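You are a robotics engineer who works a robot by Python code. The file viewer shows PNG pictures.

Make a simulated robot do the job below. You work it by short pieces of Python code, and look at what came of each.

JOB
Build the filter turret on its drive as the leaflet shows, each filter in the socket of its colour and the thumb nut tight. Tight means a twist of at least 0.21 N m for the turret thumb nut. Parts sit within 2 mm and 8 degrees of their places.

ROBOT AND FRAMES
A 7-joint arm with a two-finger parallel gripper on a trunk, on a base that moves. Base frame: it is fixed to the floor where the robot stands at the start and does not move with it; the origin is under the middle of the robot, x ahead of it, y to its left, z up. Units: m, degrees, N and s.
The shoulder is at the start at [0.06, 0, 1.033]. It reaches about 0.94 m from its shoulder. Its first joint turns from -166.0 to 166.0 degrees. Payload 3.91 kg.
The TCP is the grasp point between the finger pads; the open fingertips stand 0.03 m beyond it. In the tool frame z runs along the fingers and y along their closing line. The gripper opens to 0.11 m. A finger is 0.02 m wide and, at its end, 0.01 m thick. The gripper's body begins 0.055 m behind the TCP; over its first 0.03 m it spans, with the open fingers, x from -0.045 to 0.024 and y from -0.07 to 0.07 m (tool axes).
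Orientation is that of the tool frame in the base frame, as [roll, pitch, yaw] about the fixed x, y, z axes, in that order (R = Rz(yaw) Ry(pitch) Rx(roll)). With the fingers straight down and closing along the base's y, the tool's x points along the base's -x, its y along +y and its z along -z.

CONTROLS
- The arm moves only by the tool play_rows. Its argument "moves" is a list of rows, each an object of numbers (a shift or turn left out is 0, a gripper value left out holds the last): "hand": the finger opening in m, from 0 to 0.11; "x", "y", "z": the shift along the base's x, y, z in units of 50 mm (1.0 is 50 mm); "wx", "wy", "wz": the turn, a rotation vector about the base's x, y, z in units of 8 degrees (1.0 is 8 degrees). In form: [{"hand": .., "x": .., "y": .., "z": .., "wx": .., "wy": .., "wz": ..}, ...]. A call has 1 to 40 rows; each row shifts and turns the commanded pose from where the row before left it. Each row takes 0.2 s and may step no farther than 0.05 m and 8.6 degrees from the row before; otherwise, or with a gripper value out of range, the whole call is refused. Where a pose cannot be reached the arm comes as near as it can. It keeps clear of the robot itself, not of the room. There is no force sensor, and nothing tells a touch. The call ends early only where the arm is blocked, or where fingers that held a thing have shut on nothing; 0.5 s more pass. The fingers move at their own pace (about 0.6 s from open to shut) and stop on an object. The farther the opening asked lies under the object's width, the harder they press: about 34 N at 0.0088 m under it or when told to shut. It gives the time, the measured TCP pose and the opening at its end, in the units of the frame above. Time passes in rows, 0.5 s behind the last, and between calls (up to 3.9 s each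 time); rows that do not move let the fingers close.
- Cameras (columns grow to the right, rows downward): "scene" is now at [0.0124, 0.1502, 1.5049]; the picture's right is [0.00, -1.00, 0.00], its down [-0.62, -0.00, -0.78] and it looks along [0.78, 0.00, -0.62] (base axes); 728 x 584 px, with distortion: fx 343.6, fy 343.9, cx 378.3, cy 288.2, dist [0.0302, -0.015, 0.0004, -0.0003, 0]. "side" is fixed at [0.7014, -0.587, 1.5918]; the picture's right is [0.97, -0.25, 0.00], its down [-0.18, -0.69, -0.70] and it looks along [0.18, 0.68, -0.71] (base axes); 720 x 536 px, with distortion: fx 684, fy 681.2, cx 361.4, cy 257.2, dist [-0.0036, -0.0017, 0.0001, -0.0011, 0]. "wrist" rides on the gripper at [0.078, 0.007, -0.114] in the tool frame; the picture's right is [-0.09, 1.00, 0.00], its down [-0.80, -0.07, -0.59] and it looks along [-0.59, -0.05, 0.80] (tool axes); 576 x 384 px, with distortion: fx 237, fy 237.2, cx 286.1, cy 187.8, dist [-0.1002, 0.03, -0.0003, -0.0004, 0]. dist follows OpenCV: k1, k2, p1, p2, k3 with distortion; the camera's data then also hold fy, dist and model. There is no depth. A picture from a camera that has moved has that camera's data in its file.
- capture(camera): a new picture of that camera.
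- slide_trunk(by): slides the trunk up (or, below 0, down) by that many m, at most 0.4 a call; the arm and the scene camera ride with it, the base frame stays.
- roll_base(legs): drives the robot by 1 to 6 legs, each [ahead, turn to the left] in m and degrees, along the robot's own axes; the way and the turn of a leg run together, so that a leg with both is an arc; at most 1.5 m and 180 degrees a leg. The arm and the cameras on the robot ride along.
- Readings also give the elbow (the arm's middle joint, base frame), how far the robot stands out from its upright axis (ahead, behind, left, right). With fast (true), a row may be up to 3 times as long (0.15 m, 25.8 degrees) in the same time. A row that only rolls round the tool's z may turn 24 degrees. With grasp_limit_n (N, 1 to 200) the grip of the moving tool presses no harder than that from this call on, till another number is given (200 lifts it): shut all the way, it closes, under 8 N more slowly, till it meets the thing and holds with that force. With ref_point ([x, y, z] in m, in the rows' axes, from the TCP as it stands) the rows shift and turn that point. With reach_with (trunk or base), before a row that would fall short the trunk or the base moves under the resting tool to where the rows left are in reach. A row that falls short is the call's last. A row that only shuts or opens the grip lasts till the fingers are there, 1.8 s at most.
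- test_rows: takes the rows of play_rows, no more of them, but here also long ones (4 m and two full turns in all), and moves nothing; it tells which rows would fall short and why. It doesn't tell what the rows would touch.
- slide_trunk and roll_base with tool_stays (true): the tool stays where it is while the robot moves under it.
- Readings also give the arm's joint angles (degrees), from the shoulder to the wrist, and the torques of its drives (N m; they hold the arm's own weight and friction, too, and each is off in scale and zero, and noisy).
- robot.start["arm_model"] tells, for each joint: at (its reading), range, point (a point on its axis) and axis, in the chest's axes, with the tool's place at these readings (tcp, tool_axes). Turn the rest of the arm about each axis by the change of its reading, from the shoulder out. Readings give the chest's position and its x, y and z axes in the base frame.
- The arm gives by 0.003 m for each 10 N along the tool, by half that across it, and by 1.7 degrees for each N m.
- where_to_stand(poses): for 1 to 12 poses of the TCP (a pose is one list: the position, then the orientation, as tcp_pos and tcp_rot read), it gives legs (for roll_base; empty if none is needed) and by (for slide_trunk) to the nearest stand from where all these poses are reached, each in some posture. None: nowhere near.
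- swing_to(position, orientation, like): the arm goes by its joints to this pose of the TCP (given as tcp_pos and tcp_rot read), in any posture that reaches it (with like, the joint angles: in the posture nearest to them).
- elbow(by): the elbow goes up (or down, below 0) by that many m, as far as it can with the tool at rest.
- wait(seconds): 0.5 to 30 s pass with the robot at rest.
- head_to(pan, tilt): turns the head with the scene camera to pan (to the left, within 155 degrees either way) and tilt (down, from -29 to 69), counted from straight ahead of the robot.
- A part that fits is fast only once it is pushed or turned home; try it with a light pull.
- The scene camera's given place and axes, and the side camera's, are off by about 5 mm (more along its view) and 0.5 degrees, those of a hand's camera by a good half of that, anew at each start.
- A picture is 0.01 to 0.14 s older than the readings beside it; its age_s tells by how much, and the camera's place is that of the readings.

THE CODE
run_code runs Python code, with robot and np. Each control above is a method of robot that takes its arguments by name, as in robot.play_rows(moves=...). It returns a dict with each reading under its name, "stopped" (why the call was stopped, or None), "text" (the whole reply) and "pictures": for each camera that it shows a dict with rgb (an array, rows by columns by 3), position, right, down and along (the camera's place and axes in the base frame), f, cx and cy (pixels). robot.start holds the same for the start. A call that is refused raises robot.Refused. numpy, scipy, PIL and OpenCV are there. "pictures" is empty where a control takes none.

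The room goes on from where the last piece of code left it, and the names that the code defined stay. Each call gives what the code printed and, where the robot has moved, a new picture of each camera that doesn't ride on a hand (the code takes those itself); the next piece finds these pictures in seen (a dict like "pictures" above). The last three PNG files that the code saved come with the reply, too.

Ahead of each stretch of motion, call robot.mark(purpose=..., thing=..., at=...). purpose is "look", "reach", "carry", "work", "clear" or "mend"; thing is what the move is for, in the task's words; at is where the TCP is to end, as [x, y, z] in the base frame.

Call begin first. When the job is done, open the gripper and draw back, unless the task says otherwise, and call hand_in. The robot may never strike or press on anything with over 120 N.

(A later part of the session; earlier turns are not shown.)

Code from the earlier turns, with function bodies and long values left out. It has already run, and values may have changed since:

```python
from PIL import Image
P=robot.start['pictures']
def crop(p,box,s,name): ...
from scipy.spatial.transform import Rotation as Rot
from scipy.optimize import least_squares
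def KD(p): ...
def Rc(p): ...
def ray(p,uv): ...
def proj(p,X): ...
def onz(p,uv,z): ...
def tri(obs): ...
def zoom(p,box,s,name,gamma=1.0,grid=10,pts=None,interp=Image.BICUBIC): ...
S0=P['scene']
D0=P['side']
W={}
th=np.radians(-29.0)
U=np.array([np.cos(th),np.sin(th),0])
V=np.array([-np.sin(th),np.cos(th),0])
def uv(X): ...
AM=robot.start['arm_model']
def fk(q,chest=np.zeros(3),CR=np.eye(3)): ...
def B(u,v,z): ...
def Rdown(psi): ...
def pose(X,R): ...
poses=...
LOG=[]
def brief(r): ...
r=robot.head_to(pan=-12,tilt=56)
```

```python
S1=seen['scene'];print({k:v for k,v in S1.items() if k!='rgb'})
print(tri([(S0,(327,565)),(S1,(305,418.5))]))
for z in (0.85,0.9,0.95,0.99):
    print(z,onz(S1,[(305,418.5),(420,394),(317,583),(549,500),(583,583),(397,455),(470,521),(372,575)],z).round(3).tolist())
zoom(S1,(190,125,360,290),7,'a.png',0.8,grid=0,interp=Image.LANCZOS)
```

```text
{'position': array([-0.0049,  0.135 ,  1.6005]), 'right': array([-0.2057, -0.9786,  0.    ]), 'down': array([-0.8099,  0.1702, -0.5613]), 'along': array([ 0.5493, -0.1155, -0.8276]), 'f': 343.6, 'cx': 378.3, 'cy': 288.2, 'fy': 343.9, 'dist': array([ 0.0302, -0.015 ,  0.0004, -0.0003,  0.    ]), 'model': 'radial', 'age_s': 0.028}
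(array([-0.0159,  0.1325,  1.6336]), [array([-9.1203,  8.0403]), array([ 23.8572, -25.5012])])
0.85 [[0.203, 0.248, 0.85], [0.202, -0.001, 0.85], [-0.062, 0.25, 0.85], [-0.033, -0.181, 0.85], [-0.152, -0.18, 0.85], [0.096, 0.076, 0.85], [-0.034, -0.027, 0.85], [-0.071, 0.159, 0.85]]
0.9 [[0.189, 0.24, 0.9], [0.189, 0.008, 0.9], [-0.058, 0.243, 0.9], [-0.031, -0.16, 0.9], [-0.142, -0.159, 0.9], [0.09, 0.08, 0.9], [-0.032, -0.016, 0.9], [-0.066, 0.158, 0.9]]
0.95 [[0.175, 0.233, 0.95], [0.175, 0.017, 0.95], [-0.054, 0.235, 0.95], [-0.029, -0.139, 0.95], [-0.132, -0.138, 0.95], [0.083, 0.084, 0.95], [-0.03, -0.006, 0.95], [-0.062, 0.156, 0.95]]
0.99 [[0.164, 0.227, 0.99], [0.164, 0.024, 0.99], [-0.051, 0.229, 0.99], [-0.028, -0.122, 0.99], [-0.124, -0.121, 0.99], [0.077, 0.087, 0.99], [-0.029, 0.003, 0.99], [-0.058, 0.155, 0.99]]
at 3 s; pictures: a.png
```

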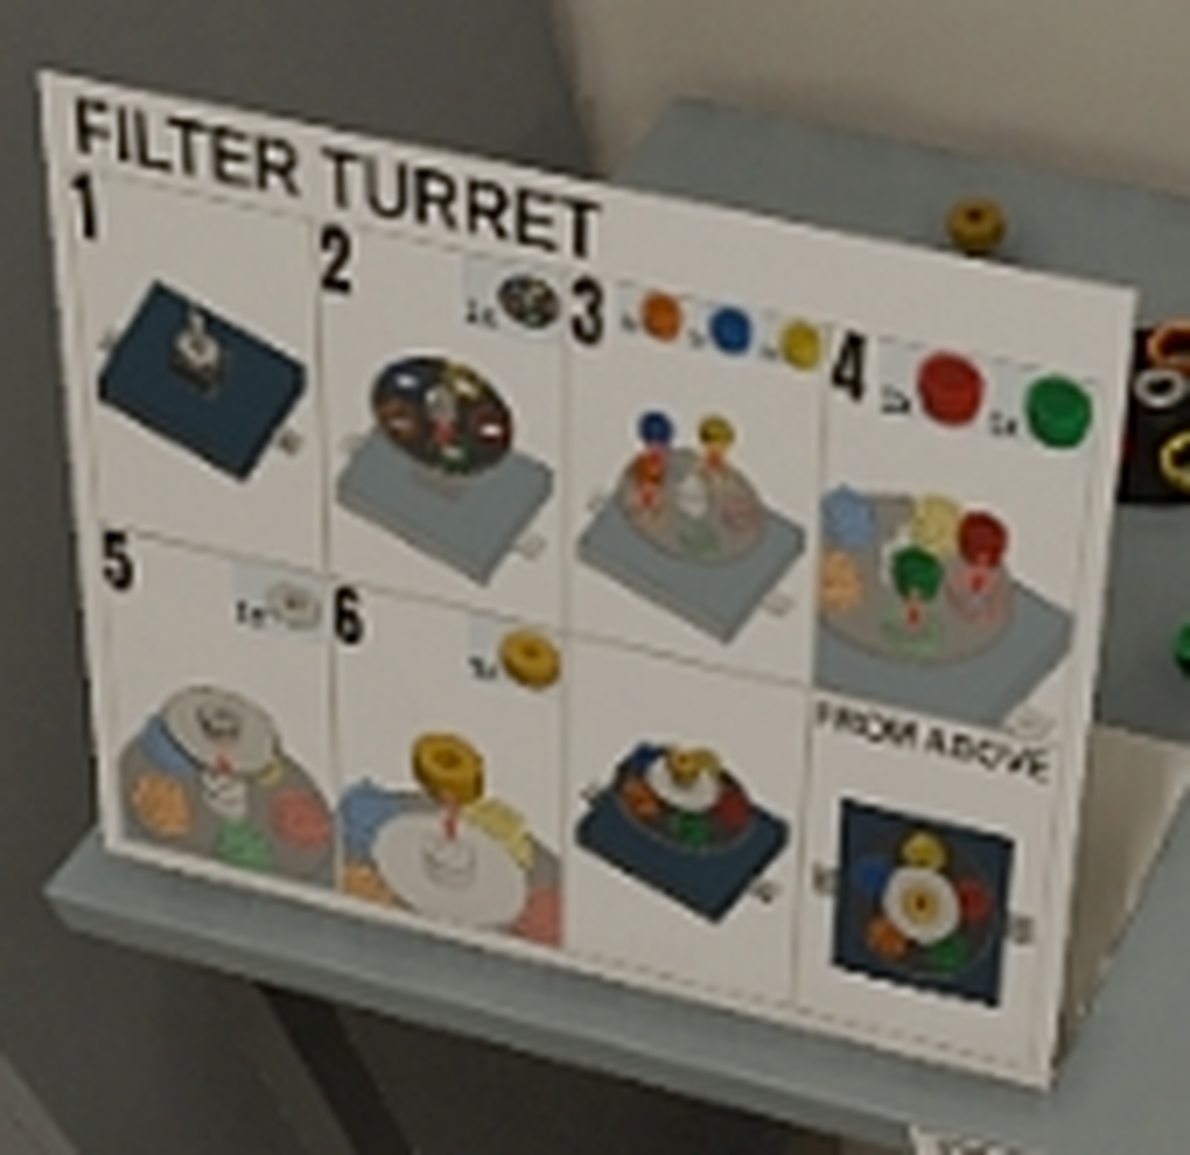

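```python
s=least_squares(lambda x:[x[1]*np.cos(x[0])+.1*np.sin(x[0])-.21,x[1]*np.sin(x[0])+.1*(1-np.cos(x[0]))-.42],[1.2,.37]).x
h=float(np.degrees(s[0]));print(h,s[1])
robot.mark(purpose='reach',thing='filter wheel',at=[float(x) for x in B(.485,.2,1.237)])
r=robot.roll_base(legs=[[0,h-29.2],[float(s[1]),0],[float(.1*s[0]),-h]]);print(r['text'])
print(uv(np.array(r['chest position'])),uv(np.array(r['tcp_pos'])))
w=robot.capture(camera='wrist');print(w.keys())
Image.fromarray(w['pictures']['wrist']['rgb']).resize((1152,768),Image.BICUBIC).save('w.png')
```

```text
71.87024636989787 0.36945906403818807
time_s: 10.6
tcp_pos: [0.5094, -0.0647, 1.2372]
tcp_rot: [-179.9, 0.0, 151.9]
opening: 0.1101
joint angles: [29.8, -10.7, -14.0, 121.6, -2.8, 68.8, -42.6]
joint torques: [0.29, -5.7, 0.49, -7.3, 0.01, 0.0, -0.01]
elbow: [0.3995, 0.2559, 1.5326]
trunk travel left (down, up): [-0.599, 0.011]
robot x, y, heading: [0.3711, 0.2639, -28.3]
stands out: [0.329, 0.256, 0.258, 0.292]
chest position: [0.3703, 0.26, 1.1527]
chest axes: [[0.8821, -0.471, 0.0002], [0.471, 0.8821, -0.0001], [-0.0001, 0.0001, 1.0]]
head pan, tilt: [-11.9, 55.9]
[0.1978 0.4069 1.1527] [0.4769 0.1904 1.2372]
dict_keys(['stopped', 'text', 'taken', 'pictures'])
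at 11 s; pictures: scene, side, w.png
```

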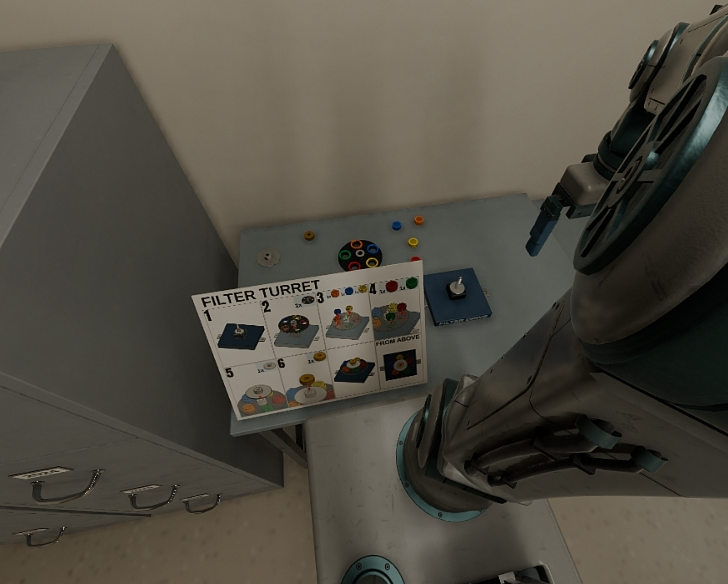

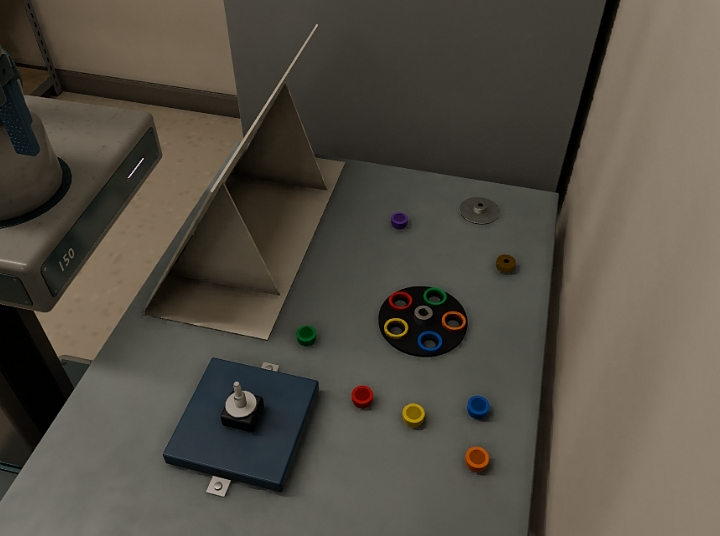

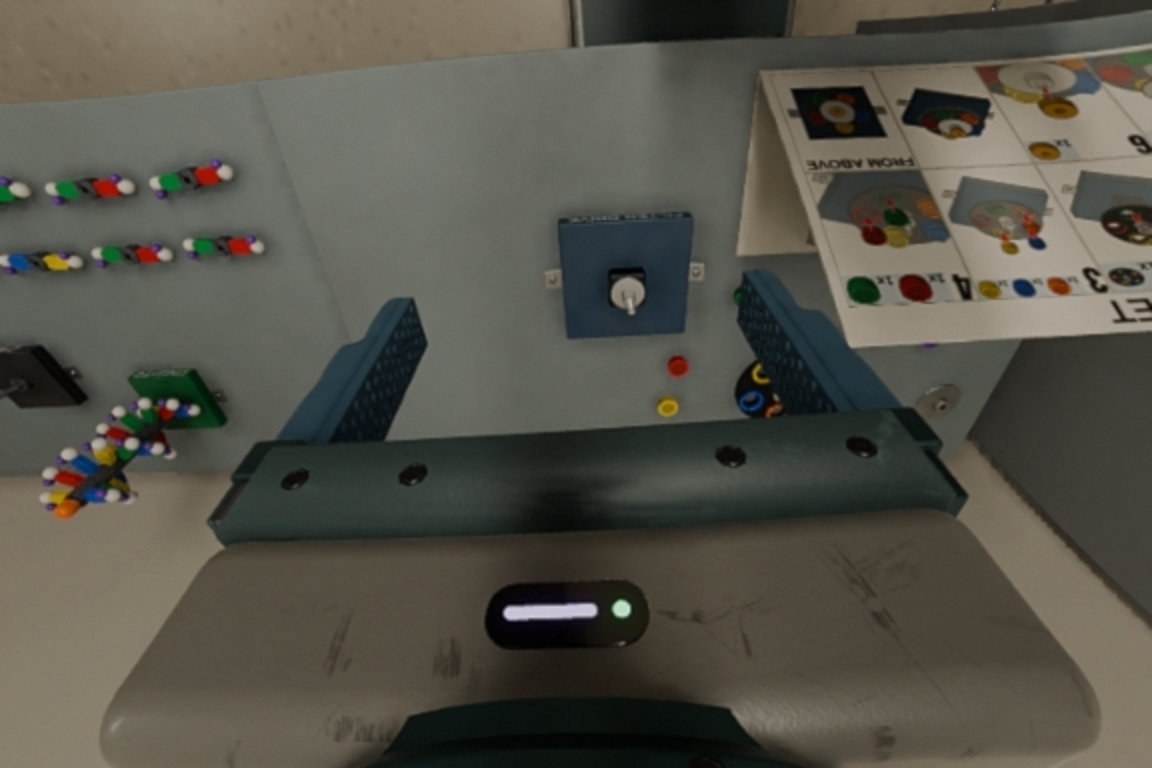

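```python
D1=seen['side'];S2=seen['scene'];W0=w['pictures']['wrist'];print(w['text']);print({k:v for k,v in W0.items() if k!='rgb'})
def onv(p,px,v):
    d=ray(p,px);o=p['position'];return uv(o+d*(v-o@V)/(d@V))
for v in (.33,.41,.48): print(v,onv(D1,(32,311),v),onv(D1,(74,388),v))
print('plate',onv(D1,(42,268),.285),onv(D1,(50,311),.285))
print('ribs',uv(onz(D1,(279,294),.819)),uv(onz(D1,(327,189),.819)))
v_=uv(onz(D1,(279,294),.819))[1];print(onv(D1,(224,184),v_))
chest=np.array(r['chest position']);CR=np.array(r['chest axes']);print(fk(r['joint angles'],chest,CR)[0],fk(r['joint angles'],chest,CR.T)[0])
def ik(X,R,q0,chest,q3=0):
    def f(q):
        p,M,_=fk(q,chest,CR)
        return np.r_[(p-X)*1000,np.degrees((Rot.from_matrix(M)*R.inv()).as_rotvec())*5,(q[2]-q3)*.3]
    rg=np.array(AM['range']);s=least_squares(f,q0,bounds=(rg[:,0],rg[:,1]));return s.x,s.cost
def clear(q,chest):
    p,M,pts=fk(q,chest,CR)
    segs=[(pts[1],pts[3]),(pts[3],pts[5]),(pts[5],p)]
    E=np.array([B(.578,v,1.083) for v in np.linspace(.376,.8,43)])
    return [round(float(min(np.linalg.norm(E-(a+(b-a)*t),axis=1).min() for t in np.linspace(0,1,30))),3) for a,b in segs]
for du in (0,.04,.06):
    print(du)
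    for n,(u_,v_) in dict(cap=(.874,.72),nut=(.93,.6),orange=(.933,.2645),green=(.672,.393),wheel=(.826,.468),drive=(.639,.242),near=(.6,.27)).items():
        q,c=ik(B(u_,v_,.847),Rdown(0),[0,30,0,80,0,60,0],chest+U*du);print(' ',n,q.round(0),round(c,2),clear(q,chest+U*du))
zoom(S2,(185,255,435,425),5,'a.png',0.8,grid=0,interp=Image.LANCZOS)
```

```text
taken
{'position': array([ 0.4442, -0.0235,  1.3498]), 'right': array([0.5464, 0.8376, 0.0019]), 'down': array([ 0.6731, -0.4405,  0.5939]), 'along': array([ 0.4984, -0.3232, -0.8045]), 'f': 237.0, 'cx': 286.1, 'cy': 187.8, 'fy': 237.2, 'dist': array([-0.1002,  0.03  , -0.0003, -0.0004,  0.    ]), 'model': 'radial', 'age_s': 0.022}
0.33 [0.2725 0.33   0.8267] [0.2746 0.33   0.6282]
0.41 [0.1731 0.41   0.7051] [0.1755 0.41   0.4751]
0.48 [0.0861 0.48   0.5987] [0.0888 0.48   0.3411]
plate [0.3795 0.285  0.9914] [0.3586 0.285  0.9041]
ribs [0.6069 0.4577 0.819 ] [0.6065 0.7131 0.819 ]
[0.5491 0.4577 1.0208]
[0.7172 0.1933 1.2366] [ 0.5078 -0.0653  1.2367]
0
  cap [35. 76. -0. 45. -0. 58. 22.] 0.0 [0.12, 0.109, 0.298]
  nut [46. 82. -0. 33. -0. 65. 12.] 0.0 [0.083, 0.088, 0.353]
  orange [ 72.  92.  -0.  12.   0.  76. -15.] 1.11 [0.025, 0.031, 0.372]
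  green [ 65.  48.  -0. 115.  -0.  17.  -8.] 0.0 [0.261, 0.075, 0.099]
  wheel [56. 61. -0. 81. -0. 38.  1.] 0.0 [0.202, 0.156, 0.25]
  drive [ 85.  49.  -0. 112.   0.  19. -28.] 0.0 [0.27, 0.129, 0.151]
  near [ 84.  47.  -0. 121.   0.  12. -27.] 0.0 [0.28, 0.101, 0.113]
0.04
  cap [34. 69. -0. 62. -0. 49. 24.] 0.0 [0.154, 0.153, 0.298]
  nut [45. 72. -0. 55. -0. 53. 12.] 0.0 [0.134, 0.158, 0.353]
  orange [ 73.  75.  -0.  48.   0.  57. -16.] 0.0 [0.119, 0.143, 0.374]
  green [ 66.  46.  -0. 122.  -0.  11.  -9.] 0.0 [0.246, 0.081, 0.099]
  wheel [56. 57. -0. 91. -0. 32.  1.] 0.0 [0.204, 0.176, 0.25]
  drive [ 87.  47.  -0. 119.   0.  14. -30.] 0.0 [0.255, 0.133, 0.151]
  near [ 87.  45.  -0. 127.   0.   8. -30.] 0.0 [0.261, 0.102, 0.113]
0.06
  cap [33. 66. -0. 68. -0. 46. 24.] 0.0 [0.162, 0.17, 0.298]
  nut [45. 69. -0. 63. -0. 49. 13.] 0.0 [0.146, 0.181, 0.353]
  orange [ 74.  71.  -0.  57.  -0.  52. -17.] 0.0 [0.135, 0.17, 0.374]
  green [ 67.  45.  -0. 126.  -0.   9. -10.] 0.0 [0.236, 0.083, 0.099]
  wheel [56. 55. -0. 96. -0. 29.  1.] 0.0 [0.202, 0.185, 0.25]
  drive [ 89.  46.  -0. 122.   0.  12. -32.] 0.0 [0.245, 0.135, 0.151]
  near [ 88.  44.  -0. 130.   0.   5. -31.] 0.0 [0.251, 0.103, 0.113]
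at 11 s; pictures: a.png
```

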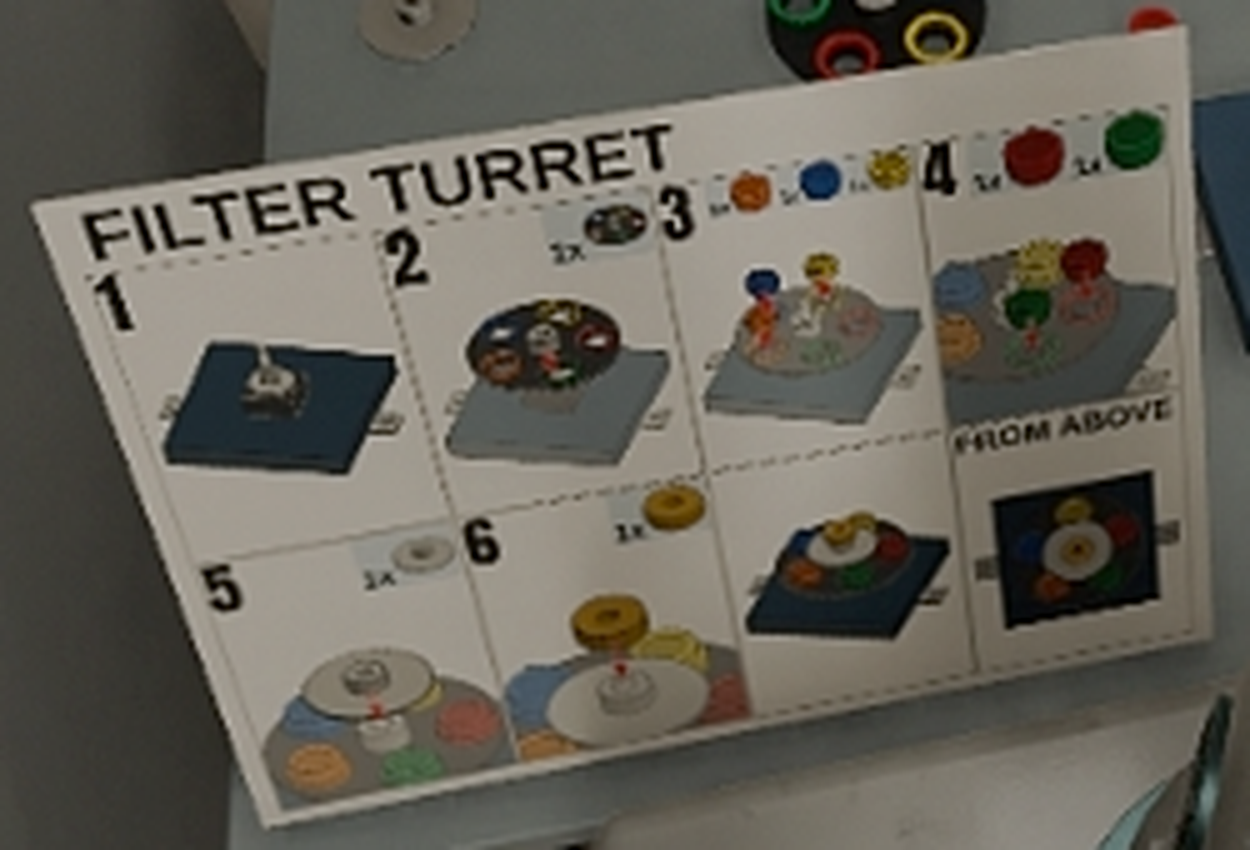

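```python
CR=np.array(r['chest axes']).T
for du in (0,.03,.05):
    print(du)
    for n,(u_,v_) in dict(cap=(.874,.72),nut=(.93,.6),orange=(.933,.2645),green=(.672,.393),wheel=(.826,.468),drive=(.639,.242),near=(.6,.27)).items():
        q,c=ik(B(u_,v_,.847),Rdown(0),[0,30,0,80,0,60,0],chest+U*du);print(' ',n,q.round(0),round(c,2),clear(q,chest+U*du))
zoom(W0,(370,15,576,180),6,'a.png',0.8,grid=0,interp=Image.LANCZOS)
Image.open('a.png').rotate(180).save('a.png')
```

```text
0
  cap [-26.  75.   0.  48.   0.  57.  27.] 0.0 [0.124, 0.12, 0.298]
  nut [-15.  77.   0.  43.   0.  59.  16.] 0.0 [0.109, 0.123, 0.353]
  orange [ 13.  75.  -0.  48.  -0.  57. -12.] 0.0 [0.124, 0.146, 0.374]
  green [  3.  47.  -0. 121.  -0.  12.  -2.] 0.0 [0.251, 0.079, 0.099]
  wheel [-5. 58. -0. 87.  0. 34.  6.] 0.0 [0.204, 0.169, 0.25]
  drive [ 24.  47.  -0. 121.  -0.  13. -23.] 0.0 [0.261, 0.136, 0.151]
  near [ 23.  45.  -0. 129.  -0.   6. -22.] 0.0 [0.266, 0.104, 0.113]
0.03
  cap [-27.  70.  -0.  59.   0.  50.  28.] 0.0 [0.147, 0.152, 0.298]
  nut [-16.  71.   0.  57.   0.  52.  17.] 0.0 [0.136, 0.167, 0.353]
  orange [ 13.  70.  -0.  61.  -0.  50. -13.] 0.0 [0.144, 0.185, 0.374]
  green [  3.  45.   0. 126.  -0.   8.  -2.] 0.0 [0.237, 0.084, 0.099]
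  wheel [-5. 56.  0. 95.  0. 30.  6.] 0.0 [0.202, 0.183, 0.25]
  drive [ 26.  46.  -0. 126.  -0.   9. -25.] 0.0 [0.246, 0.139, 0.151]
  near [ 25.  44.  -0. 134.  -0.   2. -24.] 0.0 [0.25, 0.106, 0.113]
0.05
  cap [-28.  67.   0.  66.   0.  47.  29.] 0.0 [0.154, 0.169, 0.298]
  nut [-16.  68.   0.  64.   0.  48.  17.] 0.0 [0.145, 0.189, 0.353]
  orange [ 14.  67.  -0.  67.  -0.  46. -13.] 0.0 [0.151, 0.206, 0.374]
  green [  3.  45.  -0. 130.  -0.   5.  -2.] 0.0 [0.227, 0.086, 0.099]
  wheel [-6. 54.  0. 99.  0. 27.  7.] 0.0 [0.198, 0.191, 0.25]
  drive [ 28.  45.   0. 129.  -0.   6. -27.] 0.0 [0.236, 0.14, 0.151]
  near [ 26.  44.   0. 137.   1.  -1. -26.] 0.0 [0.238, 0.106, 0.113]
at 11 s; pictures: a.png
```

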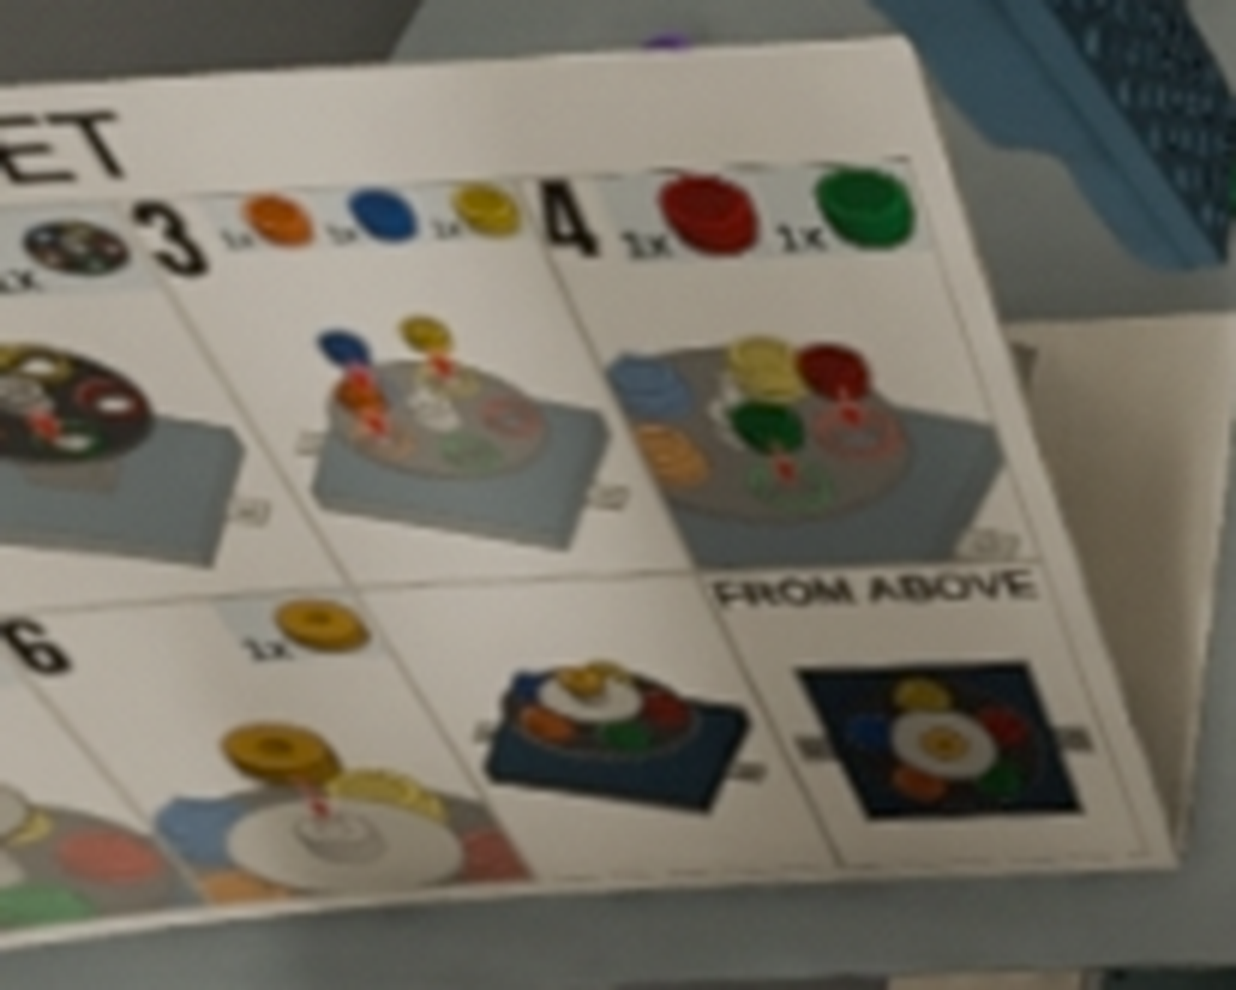

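```python
from scipy.ndimage import gaussian_filter1d, map_coordinates, gaussian_filter
r=robot.roll_base(legs=[[0.025,0]]);print(r['text'])
ST=r
def curR(r): return Rot.from_euler('xyz',r['tcp_rot'],degrees=True)
CMD={'p':np.array(r['tcp_pos']),'R':curR(r),'h':0.11}
def plan(way,R1=None,hand=None,step=.04,dang=7.5,nmin=2,blend=.03,rspan=(0,1),hspan=(0,1),turn=None,p0=None,R0=None):
    """rows along a rounded polyline, easing in and out; turn: total yaw (deg) if over 180"""
    p0=CMD['p'] if p0 is None else p0;R0=CMD['R'] if R0 is None else R0
    pts=np.array([p0]+[np.array(x,float) for x in way])
    L=np.r_[0,np.cumsum(np.linalg.norm(np.diff(pts,axis=0),axis=1))]+np.arange(len(pts))*1e-9
    N=600;s=np.linspace(0,L[-1],N);C=np.stack([np.interp(s,L,pts[:,i]) for i in range(3)],1)
    if len(pts)>2 and blend>0:
        sg=min(blend/2/L[-1]*N,N/6);E=np.r_[2*C[0]-C[:0:-1],C,2*C[-1]-C[-2::-1]]
        C=gaussian_filter1d(E,sg,axis=0)[N-1:2*N-1]
    f=np.linspace(0,1,N)
    rv=np.zeros(3) if R1 is None else (R1*R0.inv()).as_rotvec()
    if turn is not None: rv=np.array([0,0,np.radians(turn)])
    g=np.clip((f-rspan[0])/(rspan[1]-rspan[0]),0,1)
    if rspan!=(0,1): g=g*g*(3-2*g)
    dl=np.linalg.norm(np.diff(C,axis=0),axis=1)/step;da=np.diff(g)*np.degrees(np.linalg.norm(rv))/dang
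    T=np.r_[0,np.cumsum(np.maximum(dl,da)+1e-9)]
    n=max(nmin,1)
    while True:
        wv=np.minimum(np.minimum(np.arange(1,n+1),np.arange(n,0,-1))/2.5,1)
        if T[-1]*wv.max()/wv.sum()<=1.0 and (T[-1]*wv[0]/wv.sum()<=.5): break
        n+=1
    fi=np.interp(np.r_[0,np.cumsum(wv)]/wv.sum()*T[-1],T,f)
    Q=np.stack([np.interp(fi,f,C[:,i]) for i in range(3)],1);G=np.interp(fi,f,g)
    rows=[]
    for i in range(n):
        d=(Q[i+1]-Q[i])/.05;w_=np.degrees(rv)*(G[i+1]-G[i])/8
        row=dict(x=float(d[0]),y=float(d[1]),z=float(d[2]),wx=float(w_[0]),wy=float(w_[1]),wz=float(w_[2]))
        if hand is not None and fi[i+1]>=hspan[0]: row['hand']=float(hand)
        rows.append(row)
    return rows,pts[-1],Rot.from_rotvec(rv)*R0
def psi_of(R): return (R*Rdown(0).inv()).as_euler('zyx',degrees=True)
def status(r):
    e=np.array(r['tcp_pos'])-CMD['p'];er=np.degrees((curR(r)*CMD['R'].inv()).as_rotvec())
    print('t',r['time_s'],'stop',r['stopped'],'tcp',uv(np.array(r['tcp_pos'])),'err mm',(uv(e)*1000).round(1),'rot err',uv(er).round(2),'open',r['opening'])
    print('   q',r['joint angles'],'tau',r['joint torques'],'elbow',uv(np.array(r['elbow'])).round(3),'chest z',r['chest position'][2])
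def play(rows,p1,R1,quiet=False,**kw):
    global ST
    r=robot.play_rows(moves=rows,**kw);ST=r;CMD['p']=np.array(p1);CMD['R']=R1
    LOG.append((dict(CMD),{k:v for k,v in r.items() if k!='pictures'}))
    if not quiet or r['stopped']: status(r)
    if r['stopped']: print(r['text'])
    return r
def go(way,R1=None,hand=None,kw={},quiet=False,**k):
    rows,p1,R1=plan(way,R1,hand,**k);return play(rows,p1,R1,quiet,**kw)
PICS={}
def snap(name,cams=('wrist','side'),save=True):
    d={c:robot.capture(camera=c)['pictures'][c] for c in cams};d['cmd']=dict(CMD);d['st']={k:v for k,v in ST.items() if k!='pictures'};PICS[name]=d
    if save: zoom(d['wrist'],(96,0,480,240),3,'w.png',.8,grid=20)
    return d
def mark(p,t,X): robot.mark(purpose=p,thing=t,at=[float(x) for x in X])
snap('top',('wrist','side','scene'),False)
X=B(.64,.235,.985)
rows,_,_=plan([X],Rdown(0),.07);print(len(rows));print(robot.test_rows(moves=rows)['text'])
```

```text
time_s: 12.0
tcp_pos: [0.5308, -0.0777, 1.2378]
tcp_rot: [-179.9, 0.0, 151.9]
opening: 0.1101
joint angles: [29.8, -10.7, -14.0, 121.7, -2.8, 68.8, -42.6]
joint torques: [0.26, -5.52, 0.48, -7.33, 0.05, 0.02, -0.05]
elbow: [0.4233, 0.246, 1.5321]
trunk travel left (down, up): [-0.599, 0.011]
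robot x, y, heading: [0.3975, 0.2502, -28.1]
stands out: [0.33, 0.255, 0.258, 0.292]
chest position: [0.3938, 0.2471, 1.1533]
chest axes: [[0.882, -0.4712, -0.0002], [0.4712, 0.882, 0.0], [0.0001, -0.0001, 1.0]]
head pan, tilt: [-11.9, 55.9]
9
every row is in reach
at 12 s; pictures: scene, side
```

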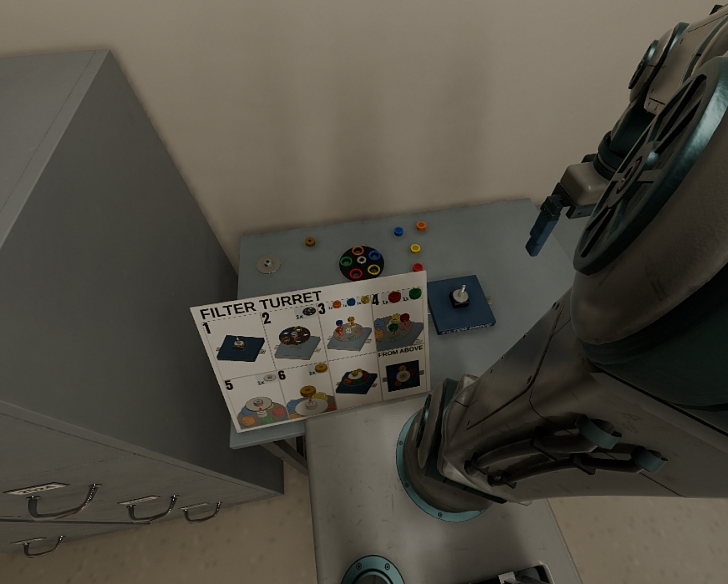

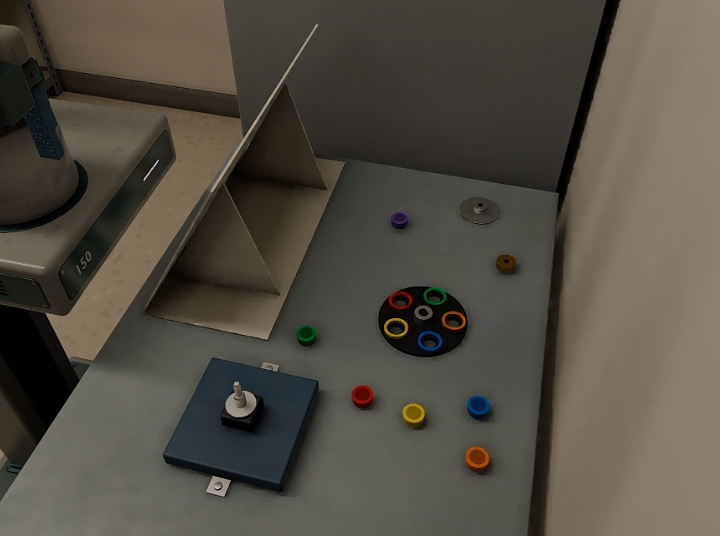

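```python
X=B(.642,.24,.968)
mark('reach','filter wheel',X)
r=go([X],Rdown(0))
d=snap('drive')
u0=proj(d['wrist'],W['flange']).astype(int)
zoom(d['wrist'],(u0[0]-40,u0[1]-35,u0[0]+40,u0[1]+45),12,'a.png',.8)
```

```text
t 14.6 stop None tcp [0.6426 0.2442 0.969 ] err mm [0.6 4.2 1. ] rot err [ 0.1  0.1 -0.2] open 0.1101
   q [20.7, 27.7, -5.6, 126.9, 6.1, 25.7, -30.1] tau [0.04, -14.87, -0.53, -4.21, 0.12, 0.09, -0.03] elbow [0.479 0.332 1.474] chest z 1.1533
at 15 s; pictures: scene, side, w.png, a.png
```

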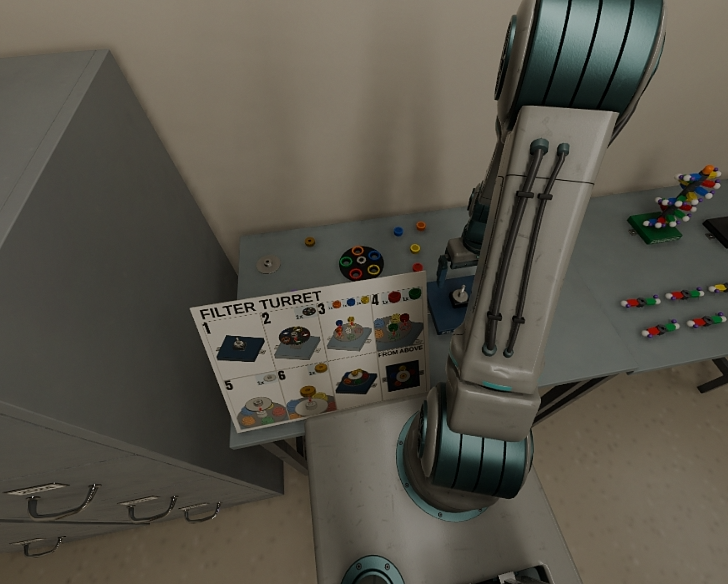

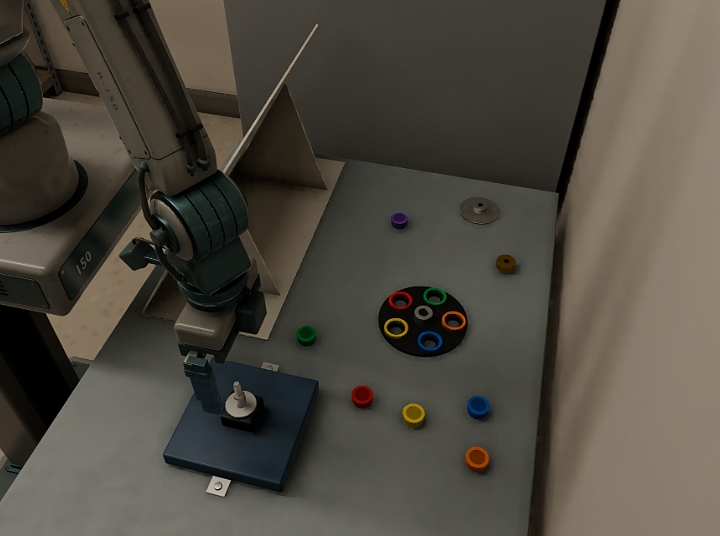

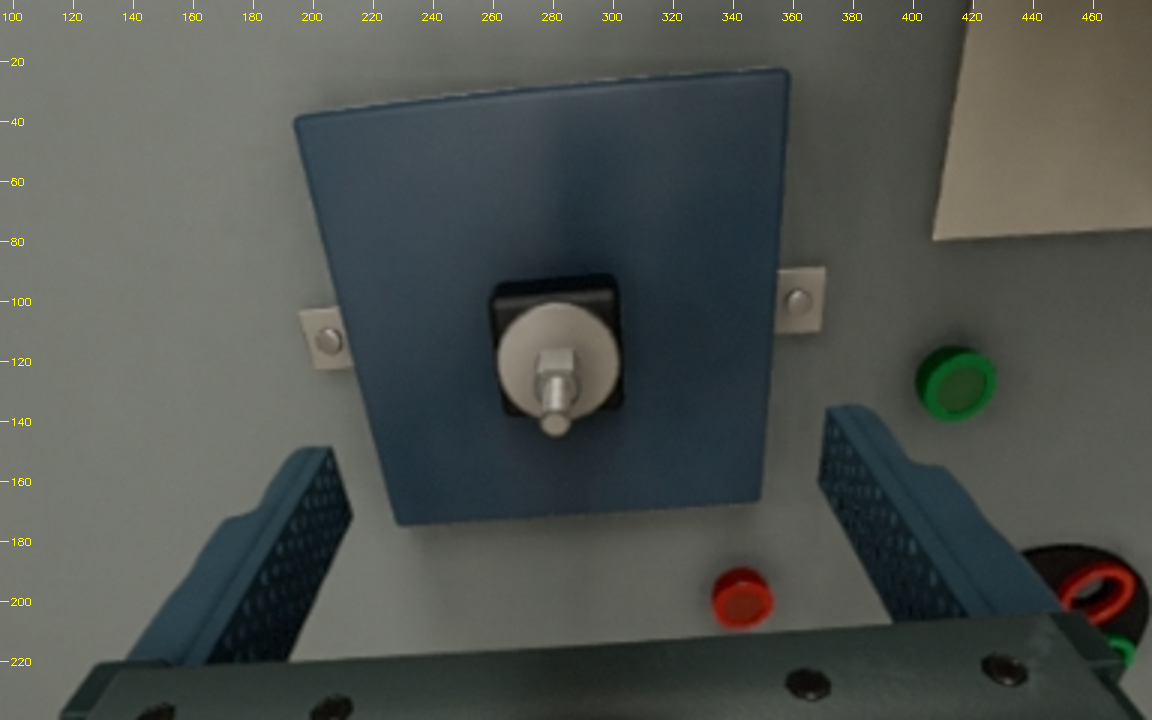

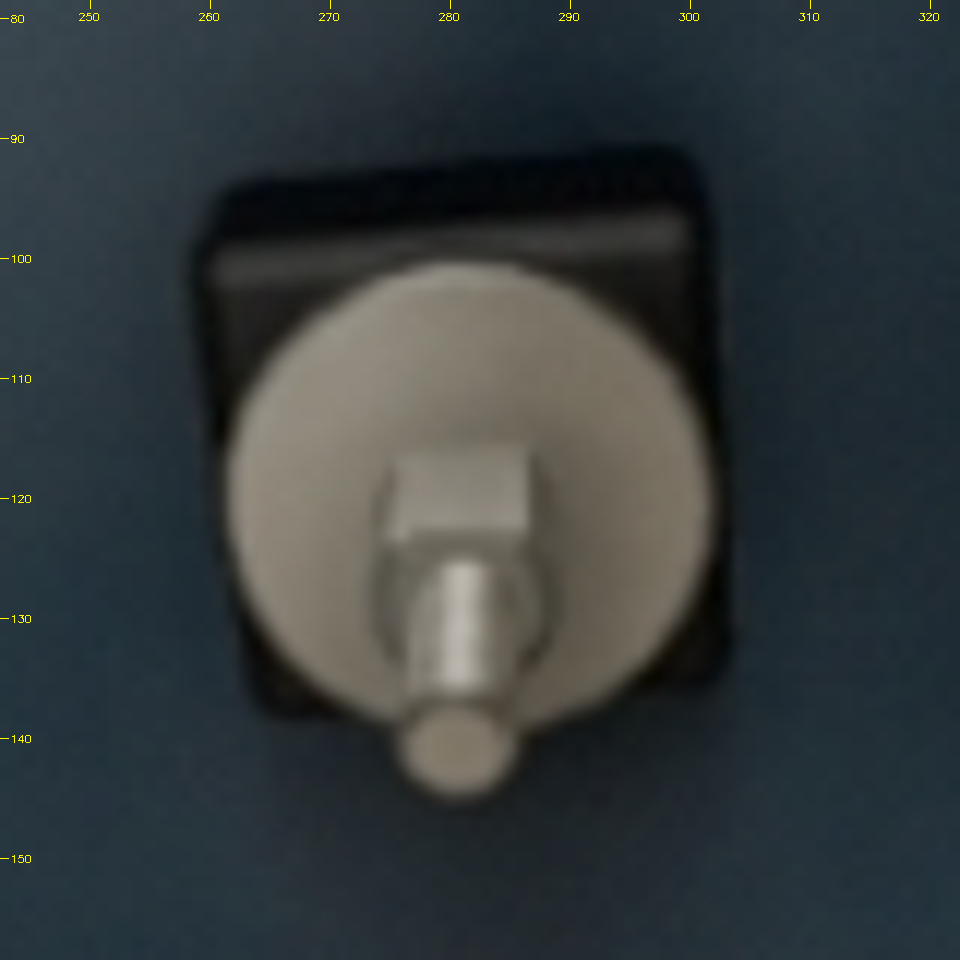

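```python
CMD['p']=np.array(ST['tcp_pos'])
X=B(.826,.468,.915)
rows,p1,R1=plan([B(.77,.30,.96),X],Rdown(-139),.05,dang=8.3,blend=.12,hspan=(.3,1))
print(len(rows),robot.test_rows(moves=rows)['text'])
mark('reach','filter wheel',X)
r=play(rows,p1,R1)
d=snap('wheel')
u0=proj(d['wrist'],W['hub']).astype(int)
zoom(d['wrist'],(u0[0]-40,u0[1]-40,u0[0]+40,u0[1]+40),12,'a.png',.7)
```

```text
19 every row is in reach
t 18.9 stop None tcp [0.8249 0.4648 0.9141] err mm [-1.1 -3.2 -0.9] rot err [-0.12  0.29  0.1 ] open 0.0499
   q [-30.6, 54.8, -37.0, 95.9, 43.8, 45.0, 112.6] tau [0.22, -20.45, -4.55, -4.75, 0.11, -0.1, -0.04] elbow [0.576 0.56  1.348] chest z 1.1533
at 19 s; pictures: scene, side, w.png, a.png
```

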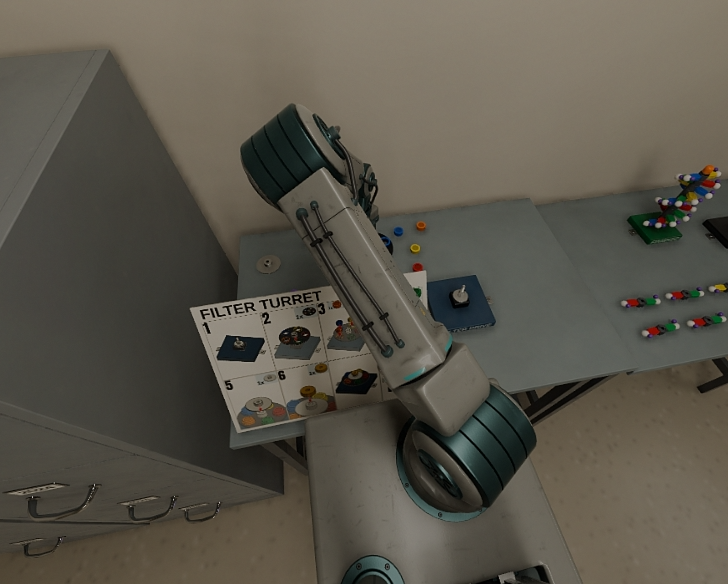

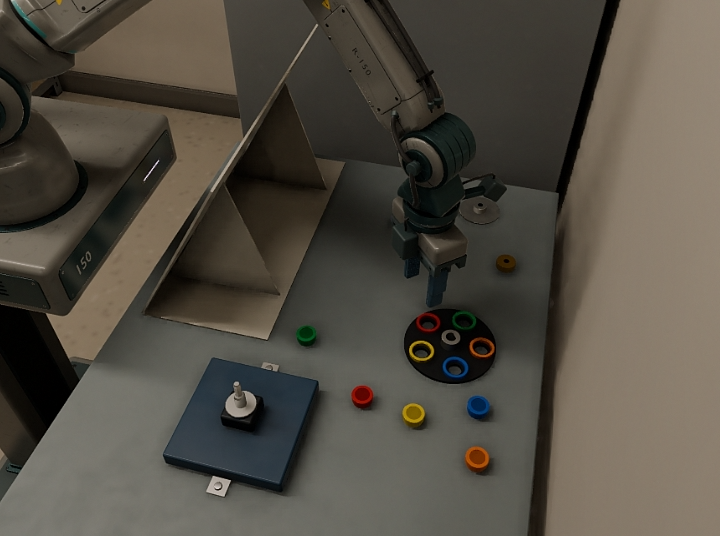

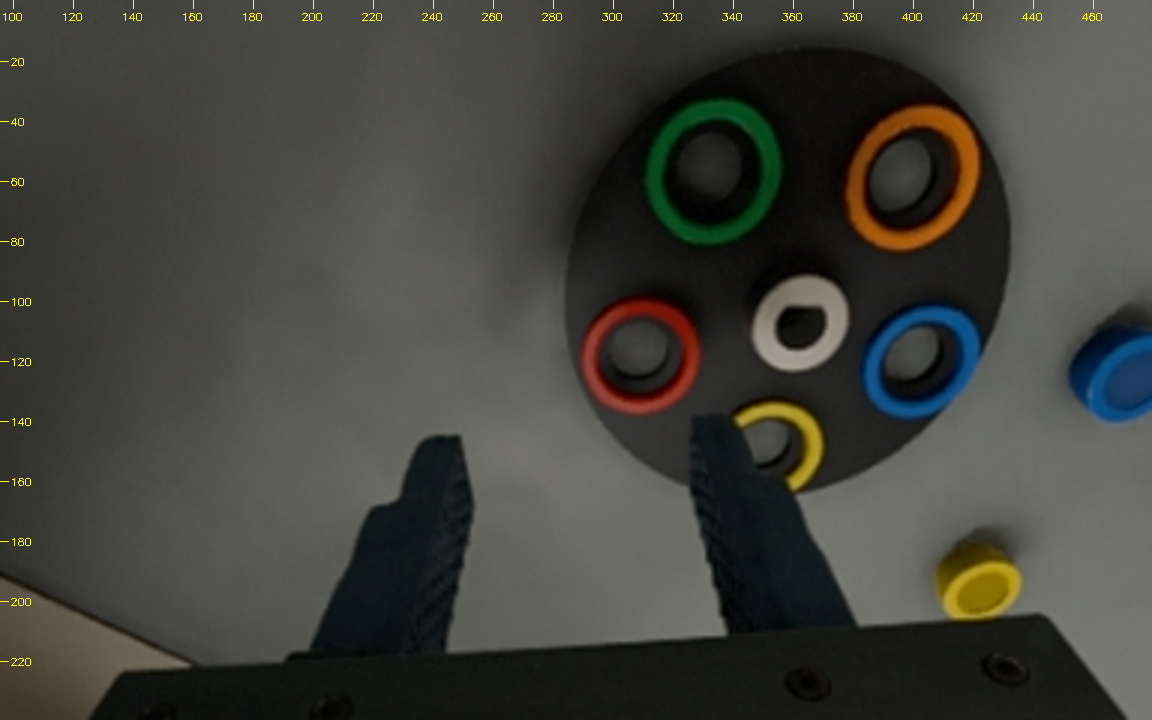

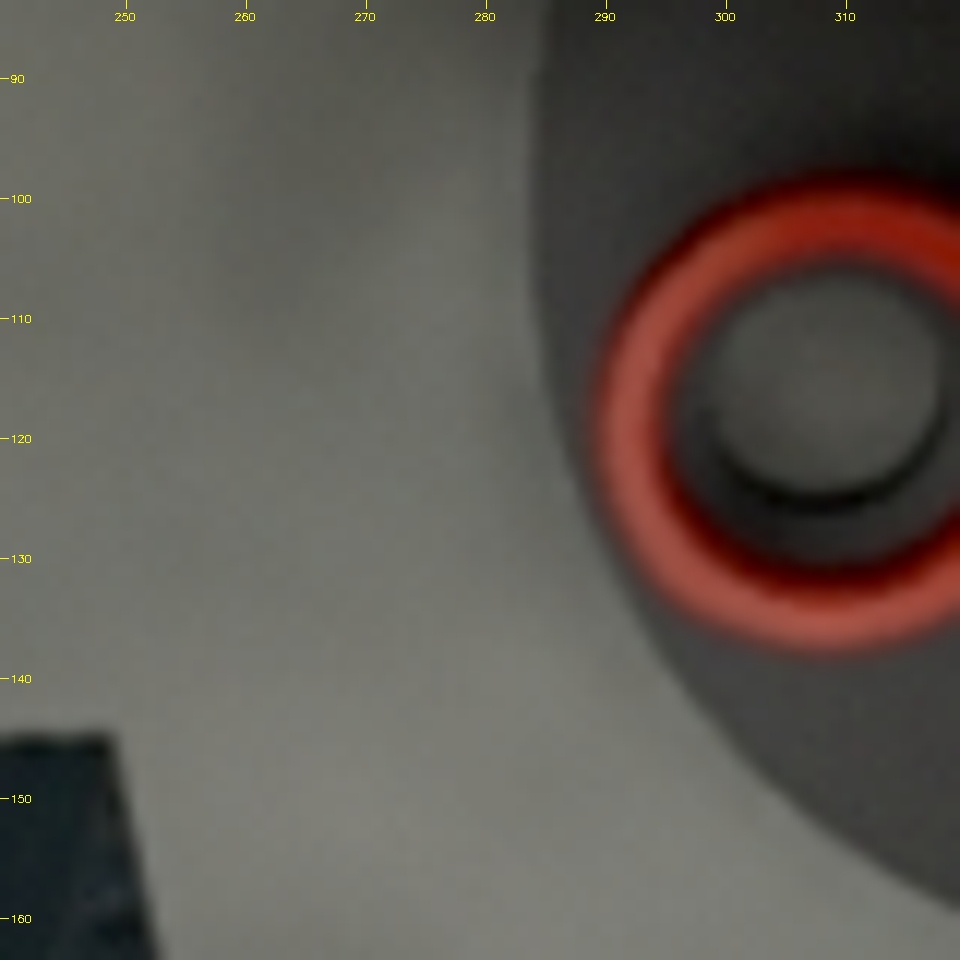

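```python
d2=snap('wheel2',save=False)
def diff(a,b,name):
    D=np.abs(gaussian_filter(a['rgb'].astype(float),(1,1,0))-gaussian_filter(b['rgb'].astype(float),(1,1,0)))
    Image.fromarray(np.clip(D*5,0,255).astype(np.uint8)).save(name)
diff(D0,d2['side'],'a.png')
print(np.abs(d2['wrist']['rgb'].astype(float)-d['wrist']['rgb']).mean(),np.abs(d2['wrist']['rgb'].astype(float)-d['wrist']['rgb']).max())
for k in PICS:
    w_=PICS[k]['wrist'];st=PICS[k]['st'];R=curR(st)
    print(k,uv(w_['position']),R.inv().apply(w_['position']-st['tcp_pos']),(R.inv()*Rot.from_matrix(Rc(w_))).as_euler('xyz',degrees=True))
w_=P['wrist'];R=curR(robot.start);print(R.inv().apply(w_['position']-robot.start['tcp_pos']),(R.inv()*Rot.from_matrix(Rc(w_))).as_euler('xyz',degrees=True))
zoom(d2['wrist'],(275,5,495,215),5,'b.png',.6)
zoom(d2['side'],(395,255,505,390),8,'c.png',.6)
```

```text
2.8169578269675926 154.0
top [0.4248 0.1943 1.3523] [ 0.0771  0.0059 -0.1145] [-36.4763   0.1174  95.0906]
drive [0.565  0.2502 1.0808] [ 0.0779  0.0059 -0.1117] [-36.4694  -0.0484  95.0927]
wheel [0.8903 0.5095 1.0275] [ 0.0781  0.0091 -0.1138] [-36.3589   0.1493  94.9921]
wheel2 [0.8903 0.5096 1.0274] [ 0.0781  0.009  -0.1137] [-36.3627   0.147   94.9647]
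[ 0.079   0.0072 -0.112 ] [-36.5018   0.0012  94.9509]
at 19 s; pictures: a.png, b.png, c.png
```

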